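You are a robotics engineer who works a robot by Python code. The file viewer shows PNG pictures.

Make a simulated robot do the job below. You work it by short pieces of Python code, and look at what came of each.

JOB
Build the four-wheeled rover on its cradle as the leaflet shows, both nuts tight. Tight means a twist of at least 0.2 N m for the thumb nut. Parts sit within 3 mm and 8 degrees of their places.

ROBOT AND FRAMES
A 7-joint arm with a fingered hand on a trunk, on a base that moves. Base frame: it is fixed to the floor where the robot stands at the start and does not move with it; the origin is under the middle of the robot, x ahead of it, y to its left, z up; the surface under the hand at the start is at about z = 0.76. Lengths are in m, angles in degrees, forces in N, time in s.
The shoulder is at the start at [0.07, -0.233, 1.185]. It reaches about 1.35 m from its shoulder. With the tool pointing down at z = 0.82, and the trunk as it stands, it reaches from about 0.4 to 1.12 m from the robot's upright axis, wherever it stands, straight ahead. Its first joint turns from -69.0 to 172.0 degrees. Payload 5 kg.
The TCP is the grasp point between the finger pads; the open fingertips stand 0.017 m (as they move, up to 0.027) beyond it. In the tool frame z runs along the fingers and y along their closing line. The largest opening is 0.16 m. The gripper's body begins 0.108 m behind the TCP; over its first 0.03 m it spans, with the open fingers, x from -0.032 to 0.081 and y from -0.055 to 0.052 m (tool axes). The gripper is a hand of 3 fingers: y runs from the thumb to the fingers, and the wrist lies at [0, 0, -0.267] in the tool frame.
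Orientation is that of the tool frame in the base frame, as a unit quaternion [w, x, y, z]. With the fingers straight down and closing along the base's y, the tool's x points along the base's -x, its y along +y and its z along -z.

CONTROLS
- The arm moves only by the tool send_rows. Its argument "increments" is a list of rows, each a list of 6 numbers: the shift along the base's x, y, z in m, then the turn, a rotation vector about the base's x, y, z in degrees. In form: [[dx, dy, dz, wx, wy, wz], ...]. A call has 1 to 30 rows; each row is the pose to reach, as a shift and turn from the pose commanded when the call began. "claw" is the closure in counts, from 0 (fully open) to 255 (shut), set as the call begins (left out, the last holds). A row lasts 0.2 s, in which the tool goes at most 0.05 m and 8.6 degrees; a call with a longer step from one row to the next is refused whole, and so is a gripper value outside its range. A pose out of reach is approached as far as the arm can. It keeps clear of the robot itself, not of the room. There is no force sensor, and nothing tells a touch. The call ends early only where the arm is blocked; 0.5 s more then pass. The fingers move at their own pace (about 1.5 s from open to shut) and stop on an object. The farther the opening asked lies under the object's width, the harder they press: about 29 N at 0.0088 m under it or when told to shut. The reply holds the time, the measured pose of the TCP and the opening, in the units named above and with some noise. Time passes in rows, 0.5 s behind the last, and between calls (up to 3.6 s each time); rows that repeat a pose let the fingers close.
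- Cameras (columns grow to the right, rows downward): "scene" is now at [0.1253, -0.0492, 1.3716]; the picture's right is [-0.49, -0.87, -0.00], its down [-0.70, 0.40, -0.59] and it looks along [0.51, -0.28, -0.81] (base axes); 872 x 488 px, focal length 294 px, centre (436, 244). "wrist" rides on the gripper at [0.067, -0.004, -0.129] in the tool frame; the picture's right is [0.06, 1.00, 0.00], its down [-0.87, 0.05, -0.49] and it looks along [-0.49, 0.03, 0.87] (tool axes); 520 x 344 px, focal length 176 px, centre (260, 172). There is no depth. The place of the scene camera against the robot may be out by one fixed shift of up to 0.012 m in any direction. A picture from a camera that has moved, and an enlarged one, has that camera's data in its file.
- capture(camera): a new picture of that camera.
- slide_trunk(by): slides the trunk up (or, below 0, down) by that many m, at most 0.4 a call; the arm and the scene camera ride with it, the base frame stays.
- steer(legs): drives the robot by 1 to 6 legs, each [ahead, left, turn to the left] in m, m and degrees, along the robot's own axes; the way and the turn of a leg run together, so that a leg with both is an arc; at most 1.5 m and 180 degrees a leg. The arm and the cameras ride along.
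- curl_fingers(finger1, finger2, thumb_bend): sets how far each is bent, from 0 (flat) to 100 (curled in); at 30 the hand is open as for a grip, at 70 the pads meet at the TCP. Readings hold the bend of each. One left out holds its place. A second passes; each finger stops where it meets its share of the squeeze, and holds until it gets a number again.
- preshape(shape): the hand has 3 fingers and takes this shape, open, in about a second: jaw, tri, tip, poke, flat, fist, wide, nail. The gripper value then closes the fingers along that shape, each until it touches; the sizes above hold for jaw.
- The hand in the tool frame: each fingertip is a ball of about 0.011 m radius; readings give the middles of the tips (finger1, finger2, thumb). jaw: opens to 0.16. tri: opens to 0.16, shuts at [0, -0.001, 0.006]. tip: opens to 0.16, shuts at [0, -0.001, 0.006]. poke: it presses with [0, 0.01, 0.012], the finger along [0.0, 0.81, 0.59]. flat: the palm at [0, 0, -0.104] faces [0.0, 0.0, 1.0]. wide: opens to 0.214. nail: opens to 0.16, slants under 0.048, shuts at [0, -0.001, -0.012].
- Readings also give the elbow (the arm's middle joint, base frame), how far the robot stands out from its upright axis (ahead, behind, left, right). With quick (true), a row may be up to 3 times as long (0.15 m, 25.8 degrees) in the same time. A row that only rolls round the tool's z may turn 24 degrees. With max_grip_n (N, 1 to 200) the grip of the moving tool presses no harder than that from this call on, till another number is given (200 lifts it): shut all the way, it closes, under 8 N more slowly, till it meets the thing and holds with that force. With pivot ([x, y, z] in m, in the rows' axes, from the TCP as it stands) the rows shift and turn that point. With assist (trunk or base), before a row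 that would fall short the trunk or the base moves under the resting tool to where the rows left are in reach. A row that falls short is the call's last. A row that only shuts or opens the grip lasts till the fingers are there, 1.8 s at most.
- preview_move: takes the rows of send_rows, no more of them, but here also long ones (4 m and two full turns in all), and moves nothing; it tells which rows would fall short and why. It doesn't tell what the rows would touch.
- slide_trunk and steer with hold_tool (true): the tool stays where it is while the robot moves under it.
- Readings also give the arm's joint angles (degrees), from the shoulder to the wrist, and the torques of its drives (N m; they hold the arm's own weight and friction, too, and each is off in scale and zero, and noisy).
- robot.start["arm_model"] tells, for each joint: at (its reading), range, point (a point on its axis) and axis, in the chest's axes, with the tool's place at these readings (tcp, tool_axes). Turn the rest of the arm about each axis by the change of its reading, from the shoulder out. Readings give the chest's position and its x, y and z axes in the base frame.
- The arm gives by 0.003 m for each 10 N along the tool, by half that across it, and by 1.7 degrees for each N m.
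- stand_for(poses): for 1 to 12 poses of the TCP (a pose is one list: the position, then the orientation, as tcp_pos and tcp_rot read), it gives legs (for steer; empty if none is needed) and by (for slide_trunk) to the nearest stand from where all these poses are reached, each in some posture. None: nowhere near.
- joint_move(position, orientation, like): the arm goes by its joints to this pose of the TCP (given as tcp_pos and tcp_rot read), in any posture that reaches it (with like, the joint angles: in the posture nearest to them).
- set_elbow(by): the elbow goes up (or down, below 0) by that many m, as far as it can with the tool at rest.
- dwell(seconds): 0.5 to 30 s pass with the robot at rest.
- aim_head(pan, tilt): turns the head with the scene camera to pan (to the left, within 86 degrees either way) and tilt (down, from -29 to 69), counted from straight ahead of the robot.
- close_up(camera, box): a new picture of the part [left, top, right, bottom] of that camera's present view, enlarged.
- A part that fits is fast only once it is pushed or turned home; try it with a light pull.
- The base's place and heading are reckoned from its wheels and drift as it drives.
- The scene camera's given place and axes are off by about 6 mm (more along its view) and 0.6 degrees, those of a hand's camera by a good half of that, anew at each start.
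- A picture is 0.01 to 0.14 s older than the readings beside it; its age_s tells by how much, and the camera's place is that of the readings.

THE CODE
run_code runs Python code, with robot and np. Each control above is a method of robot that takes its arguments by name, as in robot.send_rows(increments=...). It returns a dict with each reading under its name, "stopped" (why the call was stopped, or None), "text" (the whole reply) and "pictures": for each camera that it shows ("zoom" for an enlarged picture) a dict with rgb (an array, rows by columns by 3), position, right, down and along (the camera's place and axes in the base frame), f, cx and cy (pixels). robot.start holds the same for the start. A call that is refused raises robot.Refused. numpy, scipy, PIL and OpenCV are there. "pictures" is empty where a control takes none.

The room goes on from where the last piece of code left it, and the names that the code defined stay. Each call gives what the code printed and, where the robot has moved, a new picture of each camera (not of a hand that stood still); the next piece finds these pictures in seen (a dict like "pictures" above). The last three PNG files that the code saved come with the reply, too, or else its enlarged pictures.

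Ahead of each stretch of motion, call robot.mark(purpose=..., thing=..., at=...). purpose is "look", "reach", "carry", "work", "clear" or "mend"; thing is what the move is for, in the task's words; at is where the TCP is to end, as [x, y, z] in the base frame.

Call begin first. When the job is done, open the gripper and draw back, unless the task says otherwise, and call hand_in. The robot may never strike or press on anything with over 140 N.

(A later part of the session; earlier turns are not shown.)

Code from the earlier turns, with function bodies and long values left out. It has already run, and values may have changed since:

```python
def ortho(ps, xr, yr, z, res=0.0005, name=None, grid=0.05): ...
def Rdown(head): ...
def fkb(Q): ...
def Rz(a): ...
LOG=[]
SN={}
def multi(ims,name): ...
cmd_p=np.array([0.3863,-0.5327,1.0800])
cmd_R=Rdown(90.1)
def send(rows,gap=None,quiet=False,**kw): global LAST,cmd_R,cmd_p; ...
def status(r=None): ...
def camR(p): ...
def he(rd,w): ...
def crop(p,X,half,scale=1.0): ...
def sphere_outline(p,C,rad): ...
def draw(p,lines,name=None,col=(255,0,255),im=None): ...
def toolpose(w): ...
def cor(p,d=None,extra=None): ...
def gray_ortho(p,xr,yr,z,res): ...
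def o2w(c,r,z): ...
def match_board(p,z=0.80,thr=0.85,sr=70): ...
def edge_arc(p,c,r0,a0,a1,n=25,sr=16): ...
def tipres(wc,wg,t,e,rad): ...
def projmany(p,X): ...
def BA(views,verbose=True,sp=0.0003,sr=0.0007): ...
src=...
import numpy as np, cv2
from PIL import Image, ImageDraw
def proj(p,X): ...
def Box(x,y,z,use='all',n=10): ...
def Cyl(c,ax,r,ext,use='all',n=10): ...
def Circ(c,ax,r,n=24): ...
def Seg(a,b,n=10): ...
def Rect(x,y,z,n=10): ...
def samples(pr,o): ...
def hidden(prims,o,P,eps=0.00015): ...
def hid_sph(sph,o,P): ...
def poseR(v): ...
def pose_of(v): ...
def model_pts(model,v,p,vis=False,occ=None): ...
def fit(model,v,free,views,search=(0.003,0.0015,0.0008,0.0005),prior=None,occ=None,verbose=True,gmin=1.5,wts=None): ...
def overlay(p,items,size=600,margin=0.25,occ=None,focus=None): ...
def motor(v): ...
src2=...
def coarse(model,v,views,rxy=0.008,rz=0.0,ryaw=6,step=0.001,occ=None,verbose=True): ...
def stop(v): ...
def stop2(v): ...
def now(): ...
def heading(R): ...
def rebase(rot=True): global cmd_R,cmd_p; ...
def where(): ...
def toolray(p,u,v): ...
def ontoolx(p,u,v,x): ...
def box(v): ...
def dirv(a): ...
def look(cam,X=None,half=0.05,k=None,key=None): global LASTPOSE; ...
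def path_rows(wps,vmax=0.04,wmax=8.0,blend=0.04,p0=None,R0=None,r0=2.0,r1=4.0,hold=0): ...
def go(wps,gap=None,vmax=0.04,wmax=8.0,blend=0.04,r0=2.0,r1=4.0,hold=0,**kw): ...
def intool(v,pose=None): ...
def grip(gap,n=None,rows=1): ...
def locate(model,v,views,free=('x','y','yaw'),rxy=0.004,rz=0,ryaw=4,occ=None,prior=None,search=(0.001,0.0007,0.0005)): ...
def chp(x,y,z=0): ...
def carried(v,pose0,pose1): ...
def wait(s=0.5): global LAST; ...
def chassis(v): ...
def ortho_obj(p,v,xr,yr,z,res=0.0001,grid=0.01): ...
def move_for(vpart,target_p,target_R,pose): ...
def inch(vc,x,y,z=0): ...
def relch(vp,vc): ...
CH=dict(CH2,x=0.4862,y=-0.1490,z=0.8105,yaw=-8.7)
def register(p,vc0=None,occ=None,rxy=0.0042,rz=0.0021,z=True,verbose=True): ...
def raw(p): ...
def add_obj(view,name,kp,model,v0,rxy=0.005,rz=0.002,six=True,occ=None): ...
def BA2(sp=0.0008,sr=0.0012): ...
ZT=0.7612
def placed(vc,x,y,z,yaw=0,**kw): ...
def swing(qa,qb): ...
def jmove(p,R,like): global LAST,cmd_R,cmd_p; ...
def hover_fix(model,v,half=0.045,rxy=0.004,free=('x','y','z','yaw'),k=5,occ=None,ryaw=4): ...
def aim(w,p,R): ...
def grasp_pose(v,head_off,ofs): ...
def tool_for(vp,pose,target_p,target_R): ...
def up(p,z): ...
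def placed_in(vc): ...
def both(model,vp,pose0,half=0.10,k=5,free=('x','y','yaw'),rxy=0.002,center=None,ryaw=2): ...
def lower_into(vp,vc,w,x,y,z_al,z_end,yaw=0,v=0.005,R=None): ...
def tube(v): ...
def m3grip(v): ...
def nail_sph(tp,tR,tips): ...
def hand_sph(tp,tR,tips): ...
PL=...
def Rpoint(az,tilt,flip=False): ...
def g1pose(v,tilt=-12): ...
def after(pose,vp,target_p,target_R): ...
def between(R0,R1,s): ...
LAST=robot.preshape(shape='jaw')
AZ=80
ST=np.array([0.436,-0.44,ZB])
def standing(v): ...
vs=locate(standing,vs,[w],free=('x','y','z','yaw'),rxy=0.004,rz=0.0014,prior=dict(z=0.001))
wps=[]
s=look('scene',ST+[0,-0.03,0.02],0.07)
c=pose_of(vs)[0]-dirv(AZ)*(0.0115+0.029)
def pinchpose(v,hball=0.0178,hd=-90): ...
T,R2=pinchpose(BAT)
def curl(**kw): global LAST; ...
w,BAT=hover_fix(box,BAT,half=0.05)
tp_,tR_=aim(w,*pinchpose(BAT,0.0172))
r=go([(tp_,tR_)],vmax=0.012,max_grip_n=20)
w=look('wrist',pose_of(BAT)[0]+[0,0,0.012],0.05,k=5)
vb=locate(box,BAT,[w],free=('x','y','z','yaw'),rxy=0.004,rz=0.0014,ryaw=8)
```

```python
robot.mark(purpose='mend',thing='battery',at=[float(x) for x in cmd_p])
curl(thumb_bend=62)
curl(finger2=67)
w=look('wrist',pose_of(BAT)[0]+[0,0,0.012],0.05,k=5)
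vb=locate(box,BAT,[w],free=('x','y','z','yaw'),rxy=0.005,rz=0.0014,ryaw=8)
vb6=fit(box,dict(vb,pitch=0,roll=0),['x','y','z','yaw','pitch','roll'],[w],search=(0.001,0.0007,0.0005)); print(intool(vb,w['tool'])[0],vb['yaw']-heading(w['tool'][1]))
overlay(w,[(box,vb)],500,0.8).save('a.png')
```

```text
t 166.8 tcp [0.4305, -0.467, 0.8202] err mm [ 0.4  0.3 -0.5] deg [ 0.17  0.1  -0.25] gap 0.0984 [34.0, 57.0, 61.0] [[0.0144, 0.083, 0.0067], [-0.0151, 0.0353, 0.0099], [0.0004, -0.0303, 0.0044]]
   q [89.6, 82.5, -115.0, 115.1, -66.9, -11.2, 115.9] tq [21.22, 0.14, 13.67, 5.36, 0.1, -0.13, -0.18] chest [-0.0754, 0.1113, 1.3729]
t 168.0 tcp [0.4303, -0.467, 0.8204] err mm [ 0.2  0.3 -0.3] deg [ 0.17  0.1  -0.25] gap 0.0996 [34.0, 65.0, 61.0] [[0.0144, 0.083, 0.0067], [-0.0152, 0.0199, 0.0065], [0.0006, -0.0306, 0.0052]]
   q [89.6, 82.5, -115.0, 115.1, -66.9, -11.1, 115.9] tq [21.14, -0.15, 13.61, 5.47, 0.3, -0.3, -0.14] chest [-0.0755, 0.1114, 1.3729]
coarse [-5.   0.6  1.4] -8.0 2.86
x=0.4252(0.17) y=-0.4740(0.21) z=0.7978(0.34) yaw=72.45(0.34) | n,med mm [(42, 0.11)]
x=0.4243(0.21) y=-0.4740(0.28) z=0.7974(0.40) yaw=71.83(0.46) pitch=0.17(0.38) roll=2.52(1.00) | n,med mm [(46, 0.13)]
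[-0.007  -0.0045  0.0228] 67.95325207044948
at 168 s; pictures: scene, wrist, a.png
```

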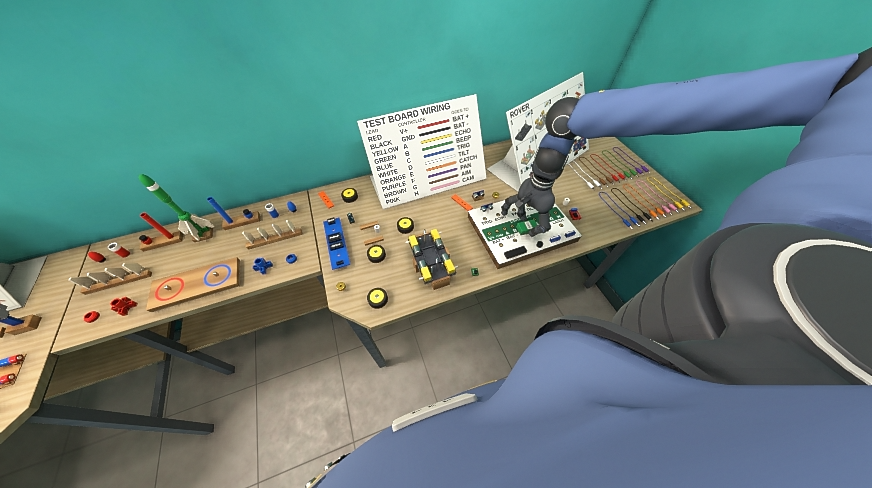

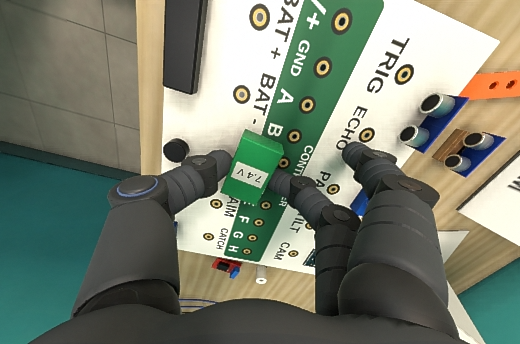

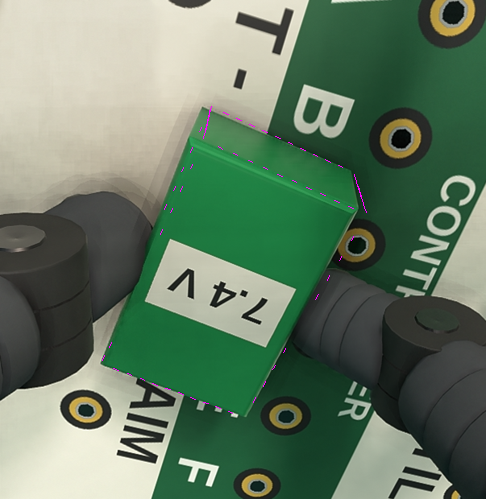

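```python
vb=locate(box,dict(vb,x=vb['x']-0.0015,z=0.7963),[w],free=('x','y','z','yaw'),rxy=0.002,rz=0.0007,ryaw=2); print(intool(vb,w['tool'])[0])
robot.mark(purpose='carry',thing='battery',at=[0.4857,-0.1492,0.829])
r=go([(cmd_p+[0,0,0.016],cmd_R)],vmax=0.008)
w2_=look('wrist',pose_of(vb)[0]+[0,0,0.03],0.05,k=5)
vb2=locate(box,dict(carried(vb,w['tool'],w2_['tool'])),[w2_],free=('x','y','z','yaw','pitch','roll'),rxy=0.002,rz=0.0014); print(intool(vb2,w2_['tool'])[0])
overlay(w2_,[(box,vb2)],600,0.8).save('a.png')
```

```text
coarse [ 0.8 -0.6  0.7] 2.0 3.93
x=0.4243(0.11) y=-0.4740(0.16) z=0.7978(0.34) yaw=74.55(0.29) | n,med mm [(56, 0.13)]
[-0.0069 -0.0054  0.0228]
t 169.2 tcp [0.43, -0.4659, 0.8369] err mm [-0.1  1.4  0.2] deg [ 0.1   0.02 -0.25] gap 0.1004 [34.0, 65.0, 60.0] [[0.0144, 0.083, 0.0067], [-0.0151, 0.0193, 0.0071], [0.001, -0.0321, 0.0042]]
   q [90.5, 83.2, -113.7, 116.1, -69.0, -10.5, 116.4] tq [21.89, -0.28, 13.99, 5.01, 0.04, -0.36, -0.08] chest [-0.0754, 0.1113, 1.3729]
coarse [0.1 0.8 1.4] 0.0 4.38
x=0.4253(0.12) y=-0.4746(0.24) z=0.8154(0.30) yaw=75.31(0.14) pitch=0.58(0.35) roll=-1.28(0.45) | n,med mm [(77, 0.12)]
[-0.0067 -0.005   0.0222]
at 169 s; pictures: scene, wrist, a.png
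```

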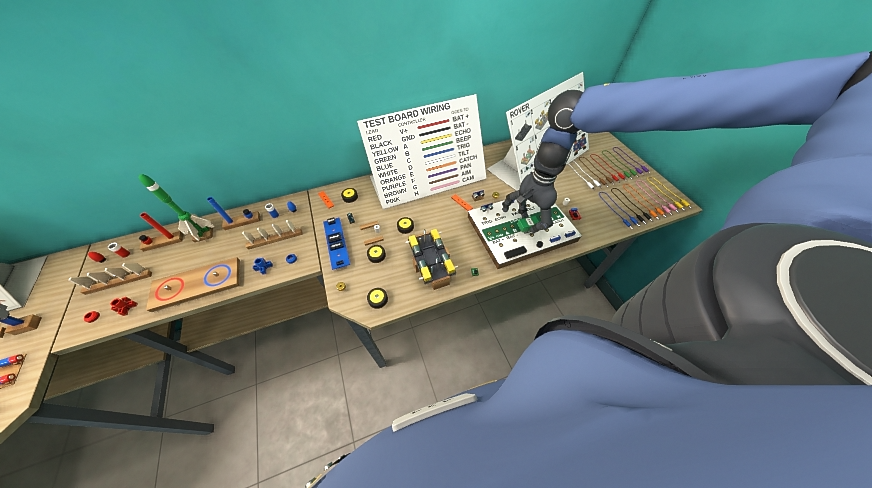

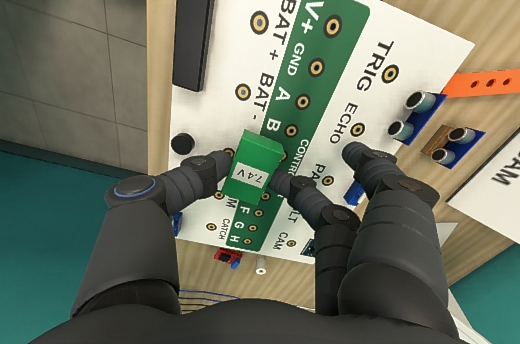

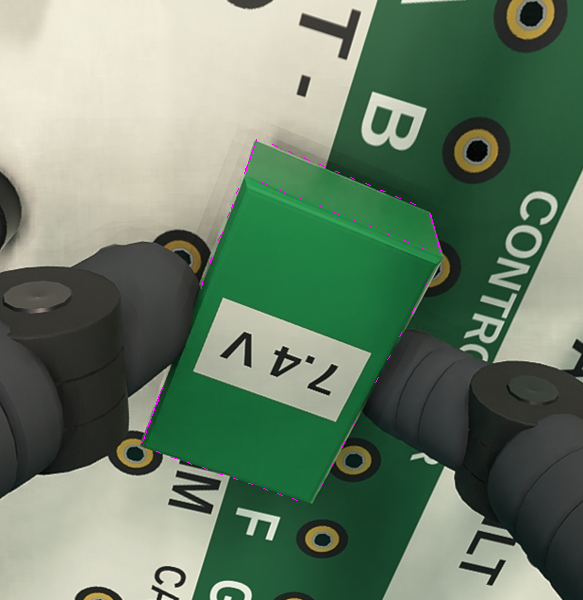

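```python
vb2=dict(vb2); tp_,tR_=tool_for(dict(vb2,pitch=0,roll=0),w2_['tool'],chp(0,0,0.012),Rz(CH['yaw']+180))
wps=[(up(cmd_p,0.87)+[0,0.01,0],between(cmd_R,tR_,0.1),0.02),(up(tp_,0.91)+[-0.01,-0.08,0],tR_,0.03),(up(tp_,0.91),tR_,0.025),(up(tp_,0.87),tR_,0.02),(tp_,tR_,0.015)]
r=go(wps,blend=0.02,r0=3,wmax=7)
w,vb,vc=both(box,vb2,w2_['tool'],free=('x','y','z','yaw','pitch','roll'))
s=look('scene',chp(0,0),0.09); sr=register(s,z=False,occ=PL+[(box,vb)])
multi([overlay(w,[(box,vb),(chassis,vc)]+PL,750,1.0,focus=1),overlay(sr,[(box,carried(vb,pose_of(vc),pose_of(CH)))],500,1.5)],'a.png')
```

```text
t 174.5 tcp [0.479, -0.1445, 0.8463] err mm [0.9 0.9 0.7] deg [ 0.1   0.32 -0.33] gap 0.1003 [34.0, 65.0, 60.0] [[0.0144, 0.083, 0.0067], [-0.0151, 0.0193, 0.0071], [0.001, -0.0321, 0.0042]]
   q [90.4, 50.6, -114.7, 125.6, -69.7, -13.9, 63.0] tq [38.79, 0.44, 13.01, 6.85, 0.23, -0.26, -0.19] chest [-0.0731, 0.1142, 1.3728]
coarse [ 0.1 -0.6  0. ] 0.0 4.54
x=0.4857(0.26) y=-0.1485(0.11) z=0.8238(0.35) yaw=170.42(0.14) pitch=-0.90(0.36) roll=-1.22(0.42) | n,med mm [(78, 0.1)]
coarse [ 1.4 -0.7 -0.7] 0 4.52
x=0.4872(0.03) y=-0.1498(0.03) z=0.8107(0.11) yaw=-9.38(0.03) | n,med mm [(245, 0.06)]
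part in chassis [-1.7   0.97 13.13] [179.8   -0.9   -1.22] in tool [-6.23 -5.29 21.62]
x=0.4856(0.07) y=-0.1491(0.07) yaw=-9.48(0.07) | n,med mm [(177, 0.12)]
at 175 s; pictures: scene, wrist, a.png
```

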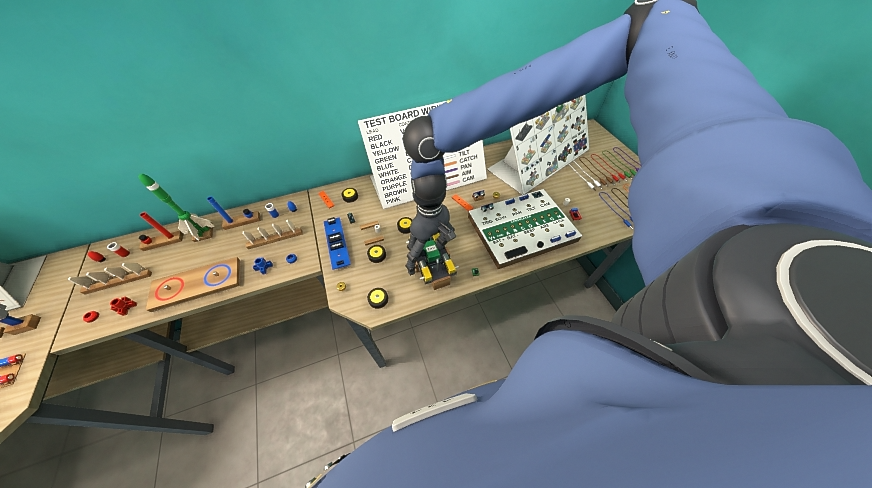

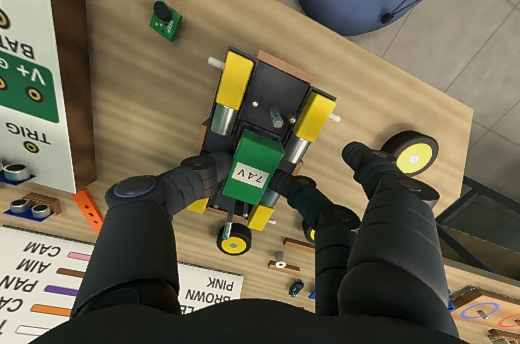

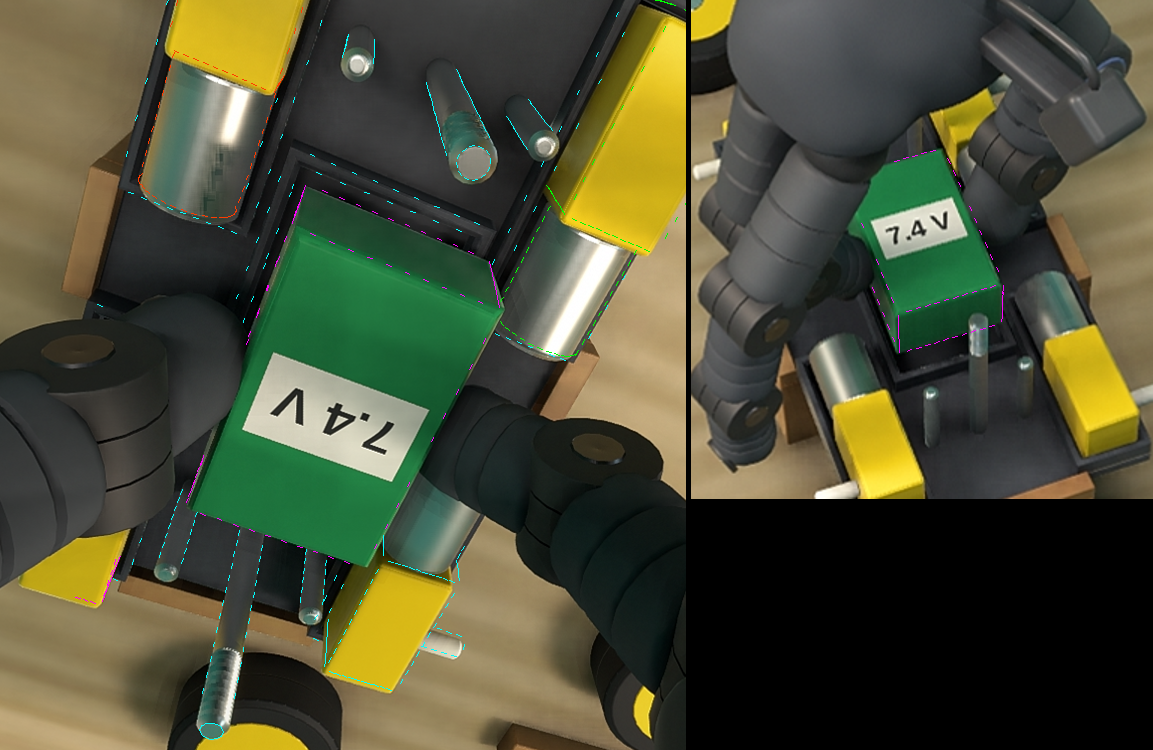

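```python
def shift_to_CH(p,vc):
    c,R=pose_of(vc); c0,R0=pose_of(CH); dR=R0@R.T; q=dict(p); q['position']=c0+dR@(p['position']-c)
    for k in ['right','down','along']: q[k]=dR@p[k]
    q['sph']=[(c0+dR@(a-c),b) for a,b in p['sph']]; q['tool']=(c0+dR@(p['tool'][0]-c),dR@p['tool'][1]); return q
wr=shift_to_CH(w,vc); sr['sph']=wr['sph']+[(wr['tool'][0]+wr['tool'][1]@np.array([x,0,-0.135]),0.022) for x in (0.04,0.06,0.07)]
v=fit(box,carried(vb,pose_of(vc),pose_of(CH)),['x','y','z','yaw','pitch','roll','L','W','H'],[wr,sr],search=(0.001,0.0007,0.0005),occ=[(chassis,CH)]); print(*relch(v,CH))
overlay(wr,[(box,v)],500).save('b.png')
vJ=v
```

```text
x=0.4846(0.20) y=-0.1477(0.09) z=0.8244(0.36) yaw=170.28(0.13) pitch=-0.45(0.48) roll=-1.05(0.36) L=0.0579(0.43) W=0.0363(0.12) H=0.0225(0.49) | n,med mm [(77, 0.05), (58, 0.12)]
[-1.29  1.28 12.92] [179.73  -0.45  -1.05]
at 175 s; pictures: b.png
```

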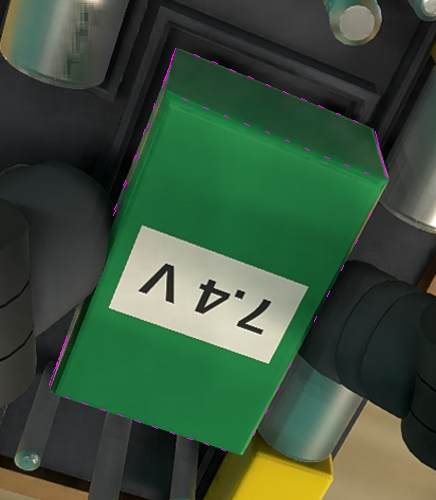

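```python
vb=carried(vJ,pose_of(CH),pose_of(vc))
tp_,tR_=move_for(dict(vb,pitch=vb['pitch']*0.5,roll=vb['roll']*0.5),inch(vc,0,0,0.0025),Rz(vc['yaw']+180),w['tool'])
r=go([(tp_,tR_)],vmax=0.005,wmax=3)
w,vb,vc=both(box,vb,w['tool'],free=('x','y','yaw'))
overlay(w,[(box,vb),(chassis,vc)]+PL,650,0.5,focus=1).save('a.png')
```

```text
t 176.1 tcp [0.4787, -0.1464, 0.8351] err mm [-0.4  0.3 -0.1] deg [ 0.   -0.06 -0.02] gap 0.1003 [34.0, 65.0, 60.0] [[0.0144, 0.083, 0.0067], [-0.0151, 0.0193, 0.0071], [0.001, -0.0321, 0.0042]]
   q [89.5, 50.2, -115.0, 125.0, -69.6, -15.3, 62.3] tq [39.32, 0.86, 13.03, 6.64, 0.19, -0.21, -0.17] chest [-0.0731, 0.1141, 1.3728]
coarse [0.1 0.1 0. ] 0.0 4.73
x=0.4862(0.06) y=-0.1505(0.05) yaw=170.86(0.12) | n,med mm [(78, 0.06)]
coarse [ 0.7 -0.7 -0.7] 0 4.33
x=0.4861(0.03) y=-0.1501(0.03) z=0.8112(0.10) yaw=-9.48(0.03) | n,med mm [(249, 0.06)]
part in chassis [ 0.16 -0.32  2.33] [-179.66   -0.03   -0.44] in tool [-6.73 -5.11 21.83]
at 176 s; pictures: scene, wrist, a.png
```

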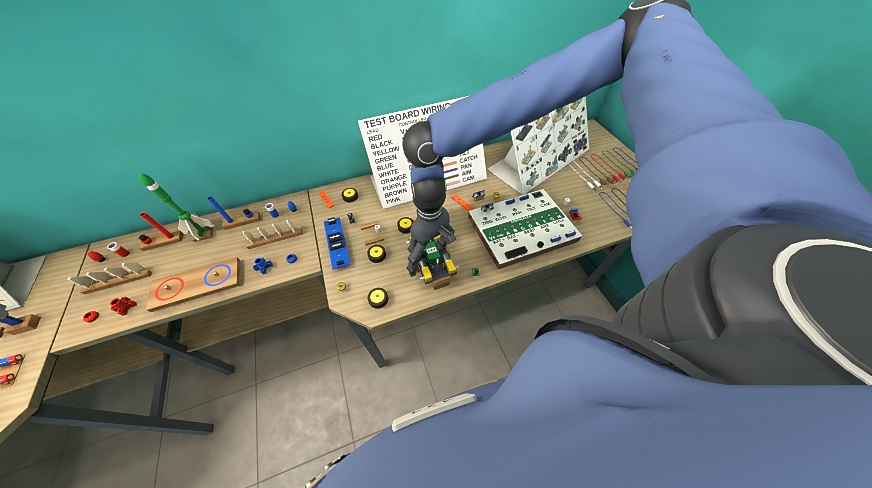

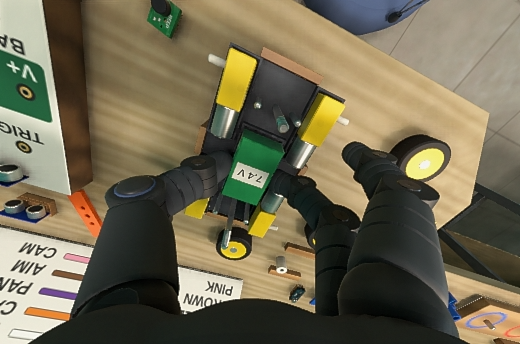

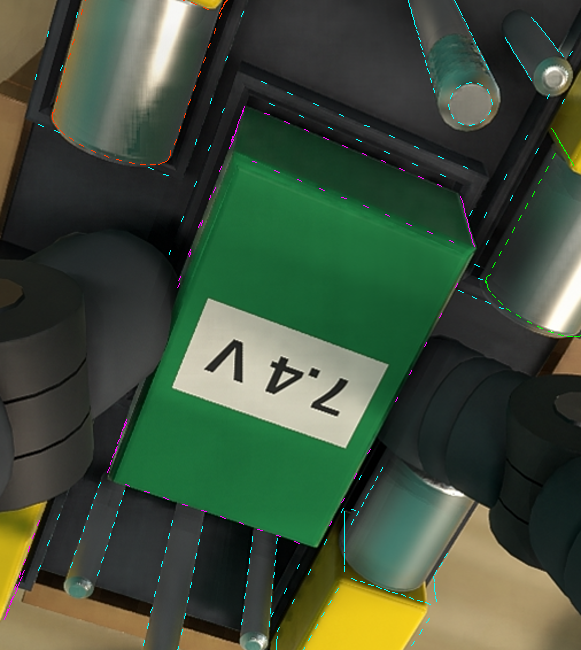

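```python
tp_,tR_=move_for(vb,inch(vc,0,0,0.0015),Rz(-0.3)@pose_of(vb)[1],w['tool'])
r=go([(tp_,tR_),(tp_-[0,0,0.0062],tR_)],vmax=0.003,blend=0.0003,wmax=3)
w,vb,vc=both(box,vb,w['tool'],free=('x','y','z','yaw','pitch','roll'))
overlay(w,[(box,vb),(chassis,vc)]+PL,550,0.5,focus=1).save('a.png')
```

```text
t 177.8 tcp [0.4795, -0.1465, 0.8283] err mm [ 0.5 -0.2  0.2] deg [-0.11 -0.07  0.39] gap 0.0991 [34.0, 65.0, 61.0] [[0.0144, 0.083, 0.0067], [-0.0142, 0.0201, 0.0067], [-0.0001, -0.0315, 0.0055]]
   q [88.9, 49.8, -115.1, 124.6, -69.4, -15.8, 62.3] tq [38.91, -0.75, 13.57, 8.14, 1.26, -0.06, -0.26] chest [-0.0731, 0.1137, 1.3728]
coarse [-0.6  0.8  0. ] 0.0 4.34
x=0.4873(0.15) y=-0.1491(0.10) z=0.8058(0.25) yaw=171.06(0.13) pitch=0.82(0.28) roll=-1.02(0.35) | n,med mm [(75, 0.05)]
coarse [ 1.4 -0.7  0. ] 0 4.36
x=0.4871(0.03) y=-0.1497(0.03) z=0.8114(0.09) yaw=-9.28(0.03) | n,med mm [(259, 0.06)]
part in chassis [ 0.1   0.65 -5.6 ] [-179.66    0.82   -1.02] in tool [-7.2  -4.12 23.44]
at 178 s; pictures: scene, wrist, a.png
```

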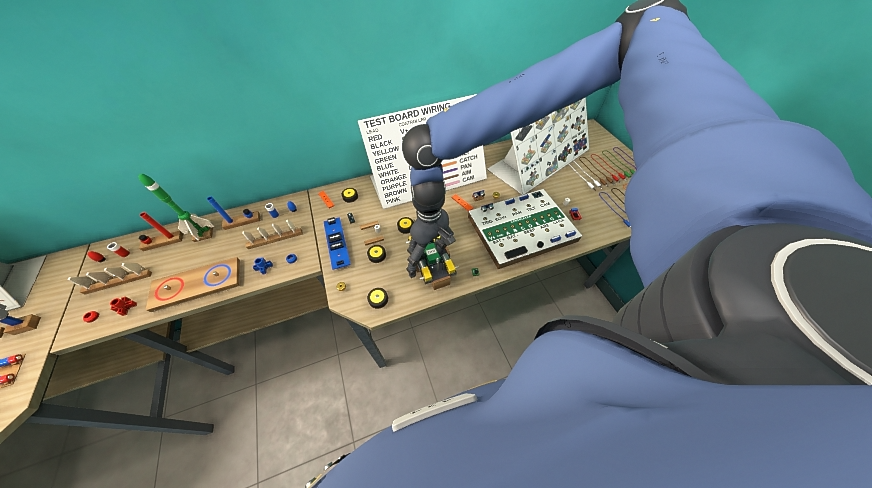

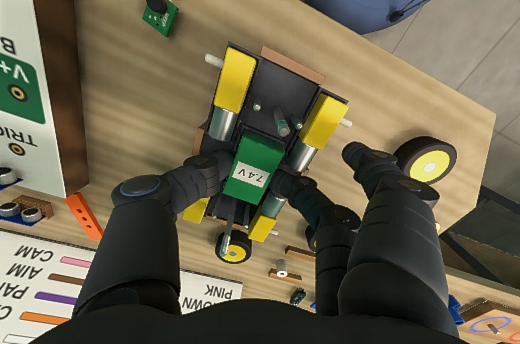

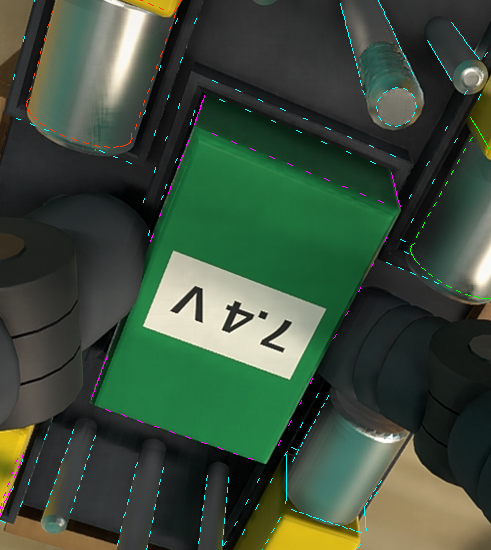

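```python
robot.mark(purpose='clear',thing='battery',at=[float(x) for x in cmd_p+[0,0,0.07]])
curl(finger2=61,thumb_bend=58)
BATD=dict(L=0.058,W=0.0362,H=0.0228)
PL.append((box,placed(CH,0,0,-0.006,**BATD)))
def bar(v):
    return [Box((-v['L']/2,v['L']/2),(-v['W']/2,v['W']/2),(0,v['H']),n=12),Circ((0,0,v['H']),2,v['r0'],16),Circ((v['p'],0,v['H']),2,v['r1'],14),Circ((-v['p'],0,v['H']),2,v['r1'],14)]
V=[cor(SN['w14']),cor(SN['w11']),cor(SN['s1'])]
v=dict(x=0.66,y=-0.377,z=ZT,yaw=11,L=0.094,W=0.024,H=0.007,r0=0.0038,r1=0.0032,p=0.016)
vs_=[]
for p in V:
    q=coarse(bar,v,[p],rxy=0.008,ryaw=4); q=fit(bar,q,['x','y','yaw','L','W','H','r0','r1','p'],[p],search=(0.002,0.001,0.0007,0.0005)); vs_.append(q)
multi([overlay(p,[(bar,q)],s_,0.15) for p,q,s_ in zip(V,vs_,(700,450,400))],'a.png')
```

```text
t 179.0 tcp [0.4796, -0.1468, 0.828] err mm [ 0.6 -0.5 -0.1] deg [-0.11 -0.07  0.16] gap 0.1003 [34.0, 62.0, 60.0] [[0.0144, 0.083, 0.0067], [-0.0146, 0.027, 0.0069], [-0.0001, -0.0316, 0.005]]
   q [88.9, 49.9, -115.1, 124.6, -69.3, -15.8, 62.2] tq [38.34, -0.48, 12.52, 8.16, 0.89, 0.1, -0.23] chest [-0.0731, 0.1139, 1.3728]
coarse [-2.  3.  0.] 0.0 3.52
x=0.6591(0.07) y=-0.3750(0.09) yaw=11.54(0.09) L=0.0973(0.15) W=0.0244(0.16) H=-0.0001(0.71) r0=0.0038(0.00) r1=0.0034(0.00) p=0.0165(0.00) | n,med mm [(98, 0.08)]
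coarse [-2.  4.  0.] 0.0 3.61
x=0.6591(0.26) y=-0.3738(0.08) yaw=11.31(0.12) L=0.0951(0.26) W=0.0231(0.18) H=0.0044(0.37) r0=0.0035(0.15) r1=0.0033(0.12) p=0.0159(0.25) | n,med mm [(113, 0.14)]
coarse [-3.  6.  0.] -2.0 4.14
x=0.6587(0.27) y=-0.3722(0.20) yaw=11.70(0.25) L=0.0919(0.29) W=0.0223(0.29) H=0.0049(0.38) r0=0.0033(0.22) r1=0.0028(0.16) p=0.0161(0.23) | n,med mm [(140, 0.25)]
at 179 s; pictures: scene, wrist, a.png
```

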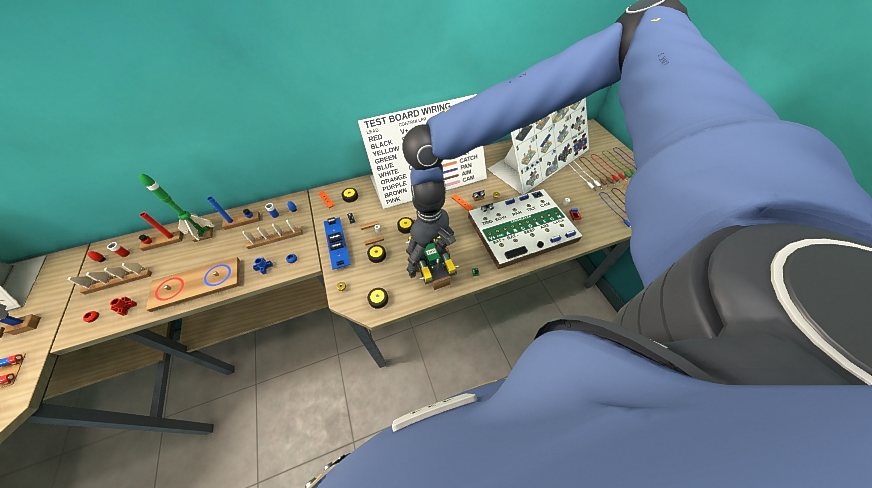

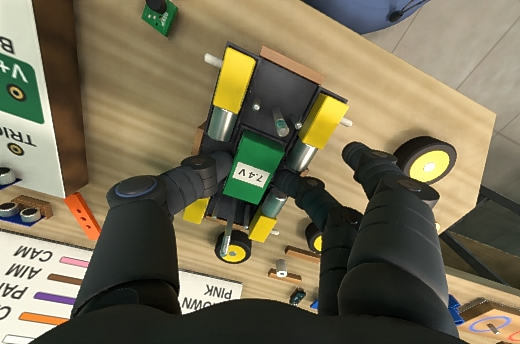

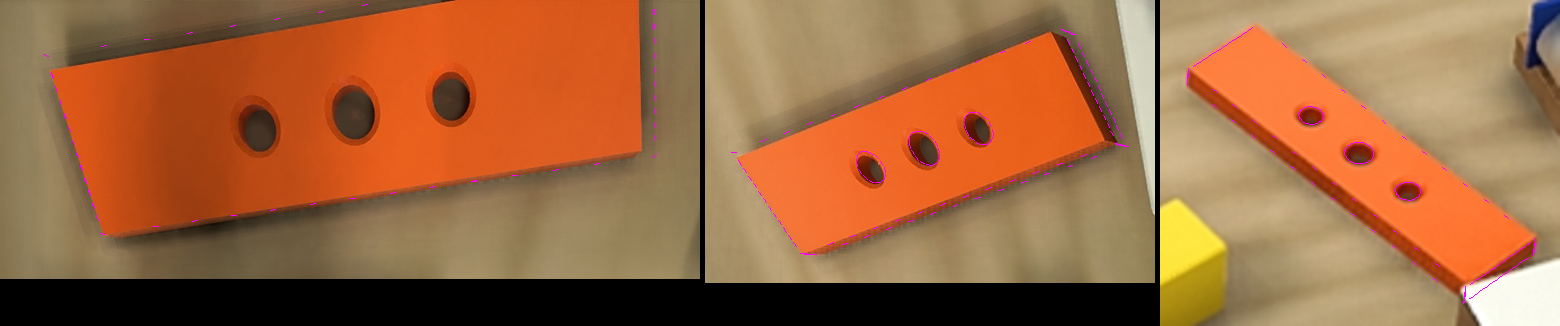

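```python
FM={'wl':1.0,'wc':0.0}
def feat(rgb):
    g=rgb.astype(np.float32)
    if FM['wc']==0: return np.sqrt(g*255)
    s=g.sum(-1,keepdims=True)+25; c=g/s
    return np.stack([np.sqrt(g.mean(-1)*255)*FM['wl']*1.7,(c[...,0]-c[...,1])*300*FM['wc'],(c[...,0]+c[...,1]-2*c[...,2])*170*FM['wc']],-1)
src3=(src+src2).replace("np.sqrt(p['rgb'].astype(np.float32)*255)","feat(p['rgb'])"); exec(src3)
FM.update(wl=0.25,wc=1.0)
def bar(v):
    H=v['H']; c=v['c']
    return [Box((-v['L']/2,v['L']/2),(-v['W']/2,v['W']/2),(0,H),n=12),Circ((0,0,H),2,v['r0']+c,16),Circ((v['p'],0,H),2,v['r1']+c,14),Circ((-v['p'],0,H),2,v['r1']+c,14)]
v=dict(x=0.659,y=-0.3735,z=ZT,yaw=11.5,L=0.092,W=0.022,H=0.005,r0=0.0035,r1=0.003,p=0.016,c=0.001); vs_=[]
for p in V:
    q=coarse(bar,v,[p],rxy=0.004,ryaw=0); q=fit(bar,q,['x','y','yaw','L','W','r0','r1','p']+([] if p is V[0] else ['H']),[p],search=(0.0015,0.001,0.0007,0.0005)); vs_.append(q)
B1=vs_[1]
multi([overlay(p,[(bar,q)],s_,0.15) for p,q,s_ in zip(V,vs_,(600,400,350))],'a.png')
multi([ortho(p,[0.59,0.73],[-0.54,-0.34],0.79,0.00035,grid=0.02) for p in (cor(SN['w1']),cor(SN['s1']),cor(SN['w18']))],'b.png')
```

```text
coarse [0. 0. 0.] 0 4.24
x=0.6593(0.04) y=-0.3735(0.04) yaw=12.22(0.08) L=0.0919(0.11) W=0.0221(0.08) r0=0.0035(0.07) r1=0.0025(0.07) p=0.0166(0.09) | n,med mm [(117, 0.07)]
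coarse [1. 0. 0.] 0 4.13
x=0.6593(0.17) y=-0.3735(0.05) yaw=12.28(0.08) L=0.0915(0.24) W=0.0219(0.09) r0=0.0032(0.13) r1=0.0028(0.10) p=0.0159(0.15) H=0.0062(0.27) | n,med mm [(148, 0.07)]
coarse [0. 1. 0.] 0 4.26
x=0.6585(0.23) y=-0.3721(0.17) yaw=11.89(0.22) L=0.0918(0.23) W=0.0220(0.24) r0=0.0028(0.22) r1=0.0021(0.21) p=0.0161(0.27) H=0.0055(0.31) | n,med mm [(122, 0.14)]
at 179 s; pictures: a.png, b.png
```

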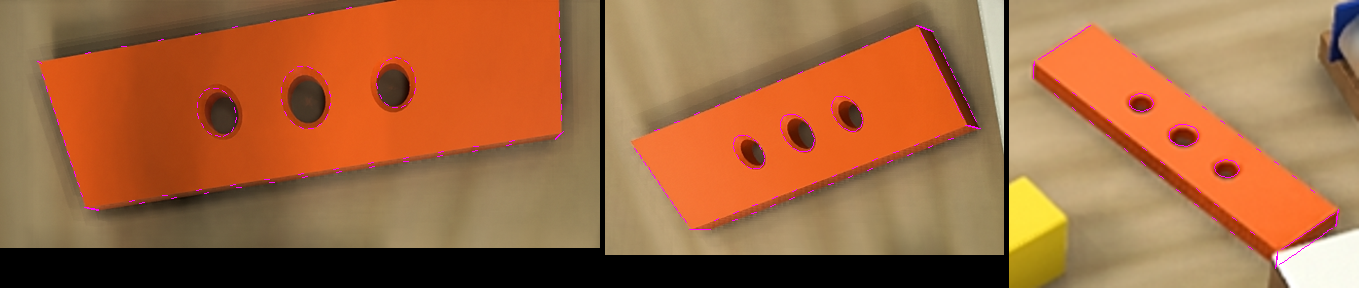

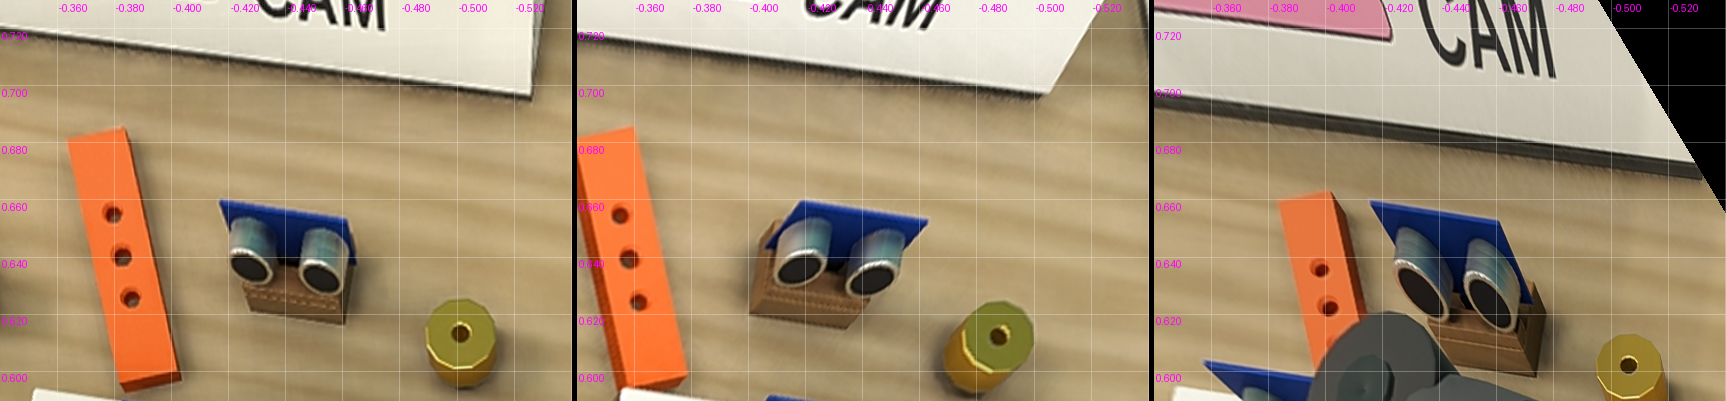

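```python
BARD=dict(L=0.092,W=0.022,H=0.006,r0=0.0034,r1=0.0029,p=0.016,c=0.001)
B1=dict(BARD,x=0.6593,y=-0.3735,z=ZT,yaw=12.2)
T,R2=grasp_pose(B1,90,[0.009,-0.001,0.002])
r=go([(cmd_p+[0,0,0.025],cmd_R,0.02),(up(cmd_p,0.905),cmd_R)],r1=0.5,quiet=True)
robot.mark(purpose='reach',thing='first orange bar',at=[float(x) for x in T])
r=go([(up(cmd_p,0.915)+[0.01,-0.03,0],cmd_R),(up(T,0.89),R2),(up(T,0.83),R2)],r0=0.5,blend=0.02,quiet=True)
LAST=robot.preshape(shape='nail'); LOG.append(LAST)
r=go([(up(T,0.815),R2,0.002),(up(T,0.788),R2,0.008)],gap=0.034,blend=0.002)
w,B1=hover_fix(bar,B1,half=0.06,free=('x','y','z','yaw'))
overlay(w,[(bar,B1)],800,0.6).save('a.png')
```

```text
t 189.5 tcp [0.668, -0.3707, 0.789] err mm [ 0.1 -0.1  1. ] deg [ 0.01 -0.11 -0.03] gap 0.0348 [66.0, 67.0, 52.0] [[0.0146, 0.028, -0.0117], [-0.0149, 0.0275, -0.0115], [0.0012, -0.0294, -0.0136]]
   q [89.8, 55.5, -116.8, 91.4, -63.0, -1.2, 23.5] tq [42.75, 0.84, 14.48, 2.79, 0.19, -0.2, -0.15] chest [-0.0736, 0.1133, 1.3649]
coarse [ 0.2  0.2 -0.7] 0.0 4.62
x=0.6596(0.06) y=-0.3732(0.05) z=0.7604(0.18) yaw=12.27(0.08) | n,med mm [(126, 0.05)]
in tool mm [ 8.42 -2.36 28.1 ] tool-cmd [-0.67  1.48  0.49]
at 189 s; pictures: scene, wrist, a.png
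```

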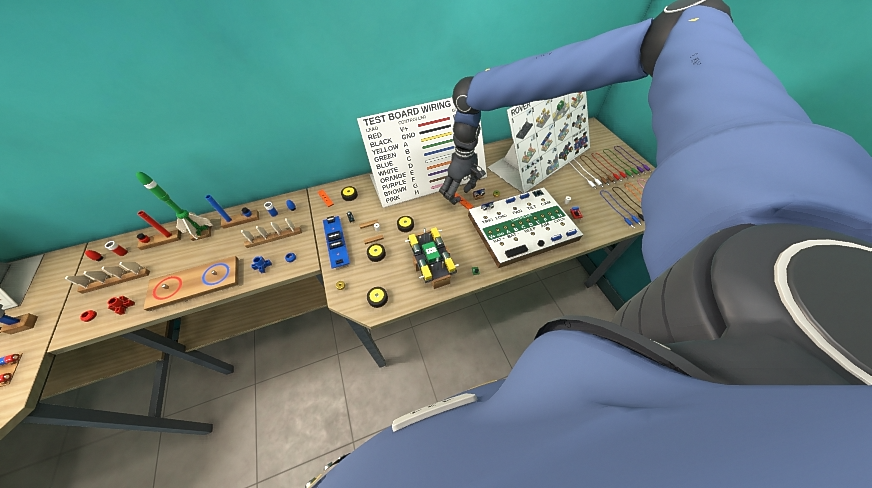

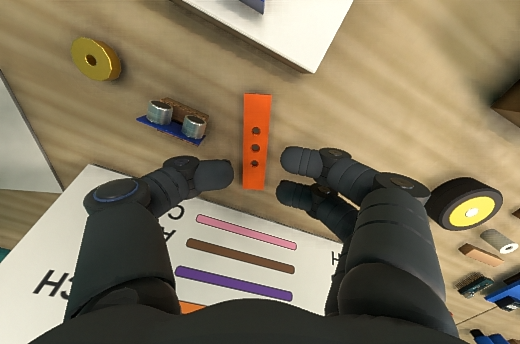

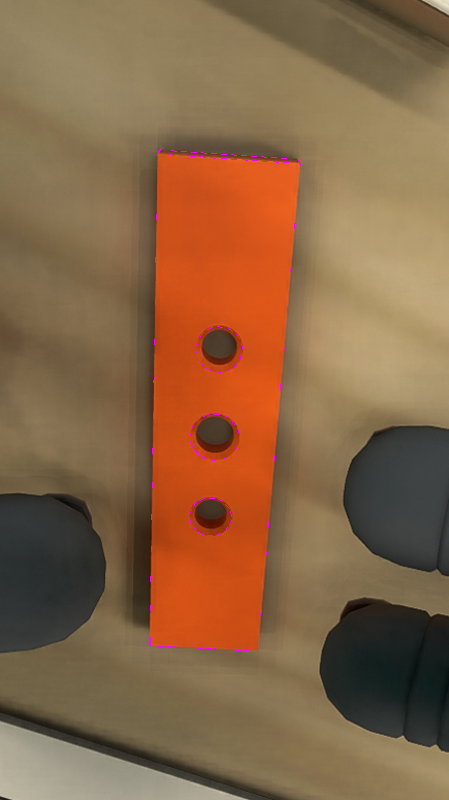

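```python
_=look('wrist',[[0.65,-0.44,0.78],[0.615,-0.50,0.775]],0.035,k=6,key='w19')
tq0=np.array(LAST['joint torques'])
tp_,tR_=aim(w,*grasp_pose(B1,90,[0.009,-0.001,0.0005]))
r=go([(tp_+[0,0,0.006],tR_,0.012),(tp_,tR_,0.003)],blend=0.002)
print(np.array(LAST['joint torques'])-tq0)
w=look('wrist',pose_of(B1)[0],0.06,k=5)
B1=locate(bar,B1,[w],free=('x','y','z','yaw'),rxy=0.002,rz=0.0014); print(intool(B1,w['tool'])[0])
overlay(w,[(bar,B1)],600,0.6).save('a.png')
```

```text
t 190.9 tcp [0.6683, -0.3712, 0.7596] err mm [-0.5  0.6 -0.8] deg [-0.11 -0.06 -0.13] gap 0.0348 [66.0, 67.0, 52.0] [[0.0146, 0.028, -0.0117], [-0.0149, 0.0275, -0.0115], [0.0012, -0.0294, -0.0136]]
   q [87.4, 54.7, -116.8, 89.5, -61.1, -1.6, 22.6] tq [43.73, 2.27, 14.1, 2.87, 0.22, -0.28, -0.13] chest [-0.0736, 0.1133, 1.3649]
[ 0.98  1.43 -0.38  0.08  0.03 -0.08  0.02]
coarse [ 0.1 -0.6 -1.4] 0.0 4.69
x=0.6593(0.05) y=-0.3738(0.05) z=0.7592(0.16) yaw=12.24(0.09) | n,med mm [(132, 0.1)]
[ 0.0095 -0.001   0.0004]
at 191 s; pictures: scene, wrist, a.png
```

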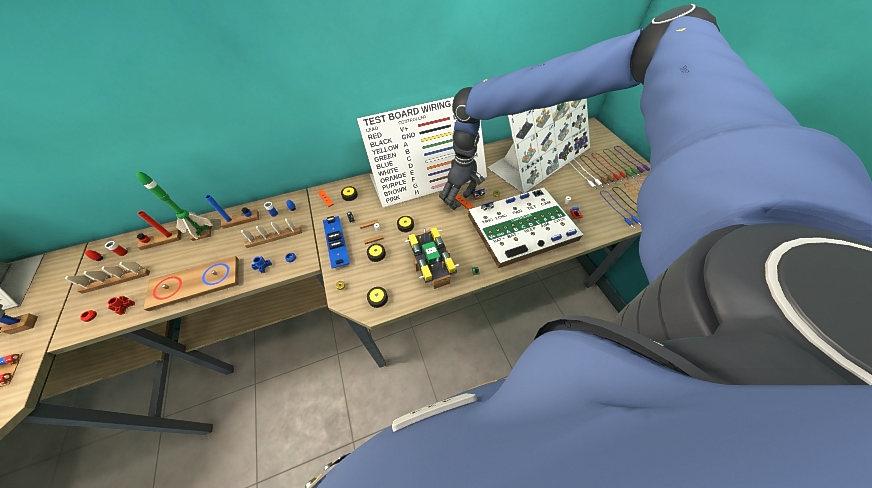

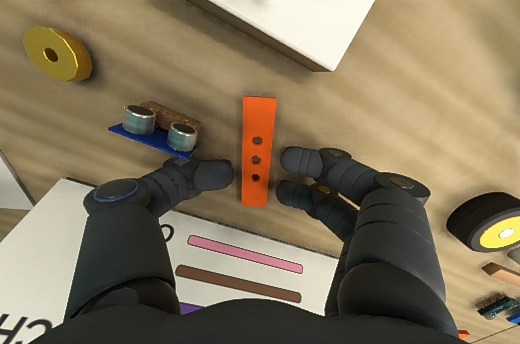

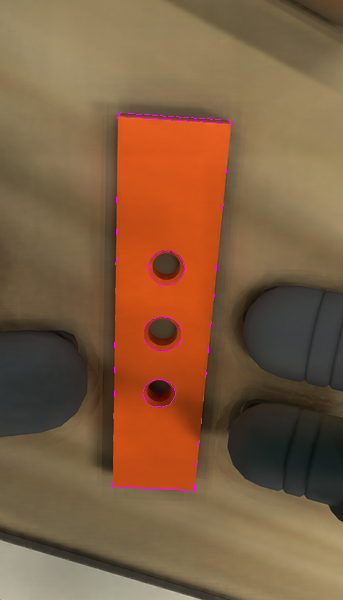

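```python
tq0=np.array(LAST['joint torques'])
r=go([(cmd_p-[0,0,0.002],cmd_R)],vmax=0.002)
print(np.array(LAST['joint torques'])-tq0)
w=look('wrist',pose_of(B1)[0],0.06,k=5)
B1=locate(bar,B1,[w],free=('x','y','z','yaw'),rxy=0.002,rz=0.0014); print(intool(B1,w['tool'])[0])
def force(r1,r0):
    q=np.array(r1['joint angles']); p,R,J,_=fkb(q[None]); J=J[0].copy(); J[3:]/=0.3
    d=np.array(r1['joint torques'])-np.array(r0['joint torques']); wv=1/np.array([1.0,1.0,0.6,0.5,0.12,0.12,0.08])
    A=np.vstack([J.T*wv[:,None],np.c_[np.zeros((3,3)),np.eye(3)/0.3]]); b=np.r_[-d*wv,0,0,0]
    x=np.linalg.lstsq(A,b,rcond=None)[0]; return x.round(2)
print('force on hand',force(LOG[-1],LOG[-2]))
Image.new('RGB',(8,8)).save('a.png')
```

```text
t 192.1 tcp [0.6684, -0.3717, 0.7591] err mm [-0.4  0.1  0.7] deg [ 0.02 -0.17 -0.13] gap 0.0348 [66.0, 67.0, 52.0] [[0.0145, 0.0274, -0.0121], [-0.0149, 0.0275, -0.0115], [0.0012, -0.0294, -0.0136]]
   q [87.3, 54.6, -116.8, 89.4, -61.0, -1.7, 22.5] tq [41.89, 2.1, 12.68, 3.79, -0.09, -0.13, -0.16] chest [-0.0737, 0.1134, 1.365]
[-1.84 -0.17 -1.42  0.92 -0.31  0.15 -0.03]
coarse [0.1 1.5 0.7] 0.0 4.55
x=0.6588(0.05) y=-0.3725(0.05) z=0.7605(0.15) yaw=12.22(0.08) | n,med mm [(134, 0.08)]
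[ 0.0097 -0.0007 -0.0014]
force on hand [ 1.38 -0.53  1.95  0.13  0.08 -0.03]
at 192 s; pictures: scene, wrist, a.png
```

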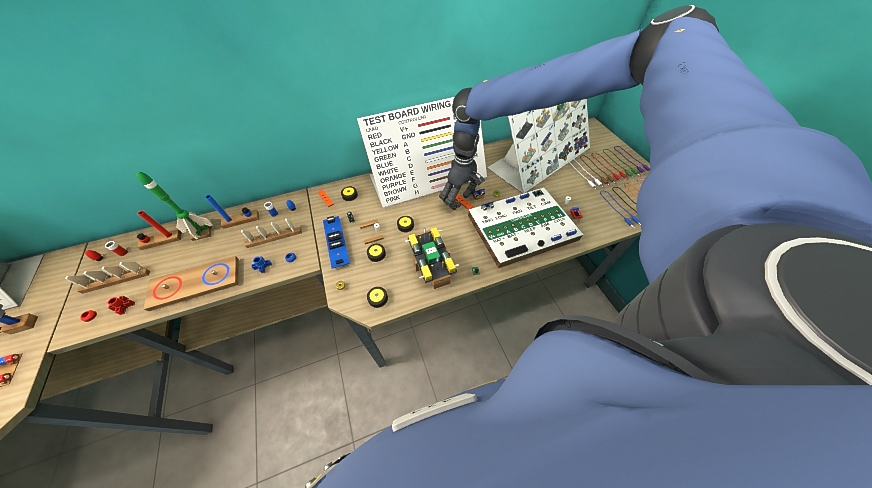

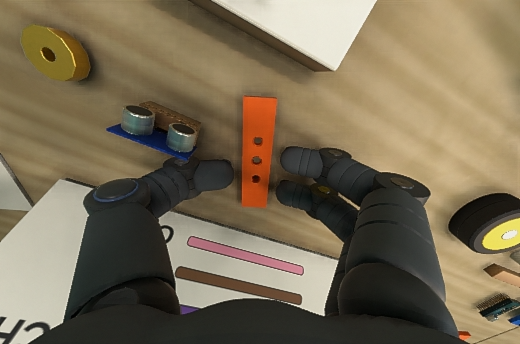

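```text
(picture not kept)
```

```python
r=send([(cmd_p-[0,0,0.001],cmd_R)],quiet=True)
r=grip(0,5)
print('force on hand',force(LOG[-1],LOG[-4]))
w=look('wrist',pose_of(B1)[0],0.06,k=6)
vb=locate(bar,dict(B1,pitch=0,roll=0),[w],free=('x','y','z','yaw','pitch','roll'),rxy=0.003,rz=0.002); print(intool(vb,w['tool'])[0])
s=look('scene',pose_of(B1)[0],0.05)
multi([overlay(w,[(bar,vb)],800,0.6),overlay(s,[(bar,vb)],600,0.3)],'a.png')
```

```text
t 193.4 tcp [0.6687, -0.3728, 0.7581] err mm [-0.1 -1.   0.7] deg [-0.1  -0.18 -0.01] gap 0.0226 [71.0, 71.0, 55.0] [[0.0155, 0.0204, -0.0116], [-0.0145, 0.0194, -0.012], [-0.0002, -0.0228, -0.0129]]
   q [87.2, 54.6, -116.8, 89.3, -61.0, -1.7, 22.4] tq [40.93, 2.11, 12.36, 3.21, 0.25, -0.08, -0.11] chest [-0.0739, 0.1135, 1.3649]
force on hand [ 0.31 -0.42  4.12 -0.05 -0.    0.02]
coarse [ 0.5 -1.6 -0.6] 0.0 4.32
x=0.6589(0.07) y=-0.3743(0.10) z=0.7602(0.25) yaw=11.60(0.09) pitch=0.15(0.31) roll=0.06(1.11) | n,med mm [(127, 0.07)]
[ 0.0096 -0.0009 -0.0019]
at 194 s; pictures: scene, wrist, a.png
```

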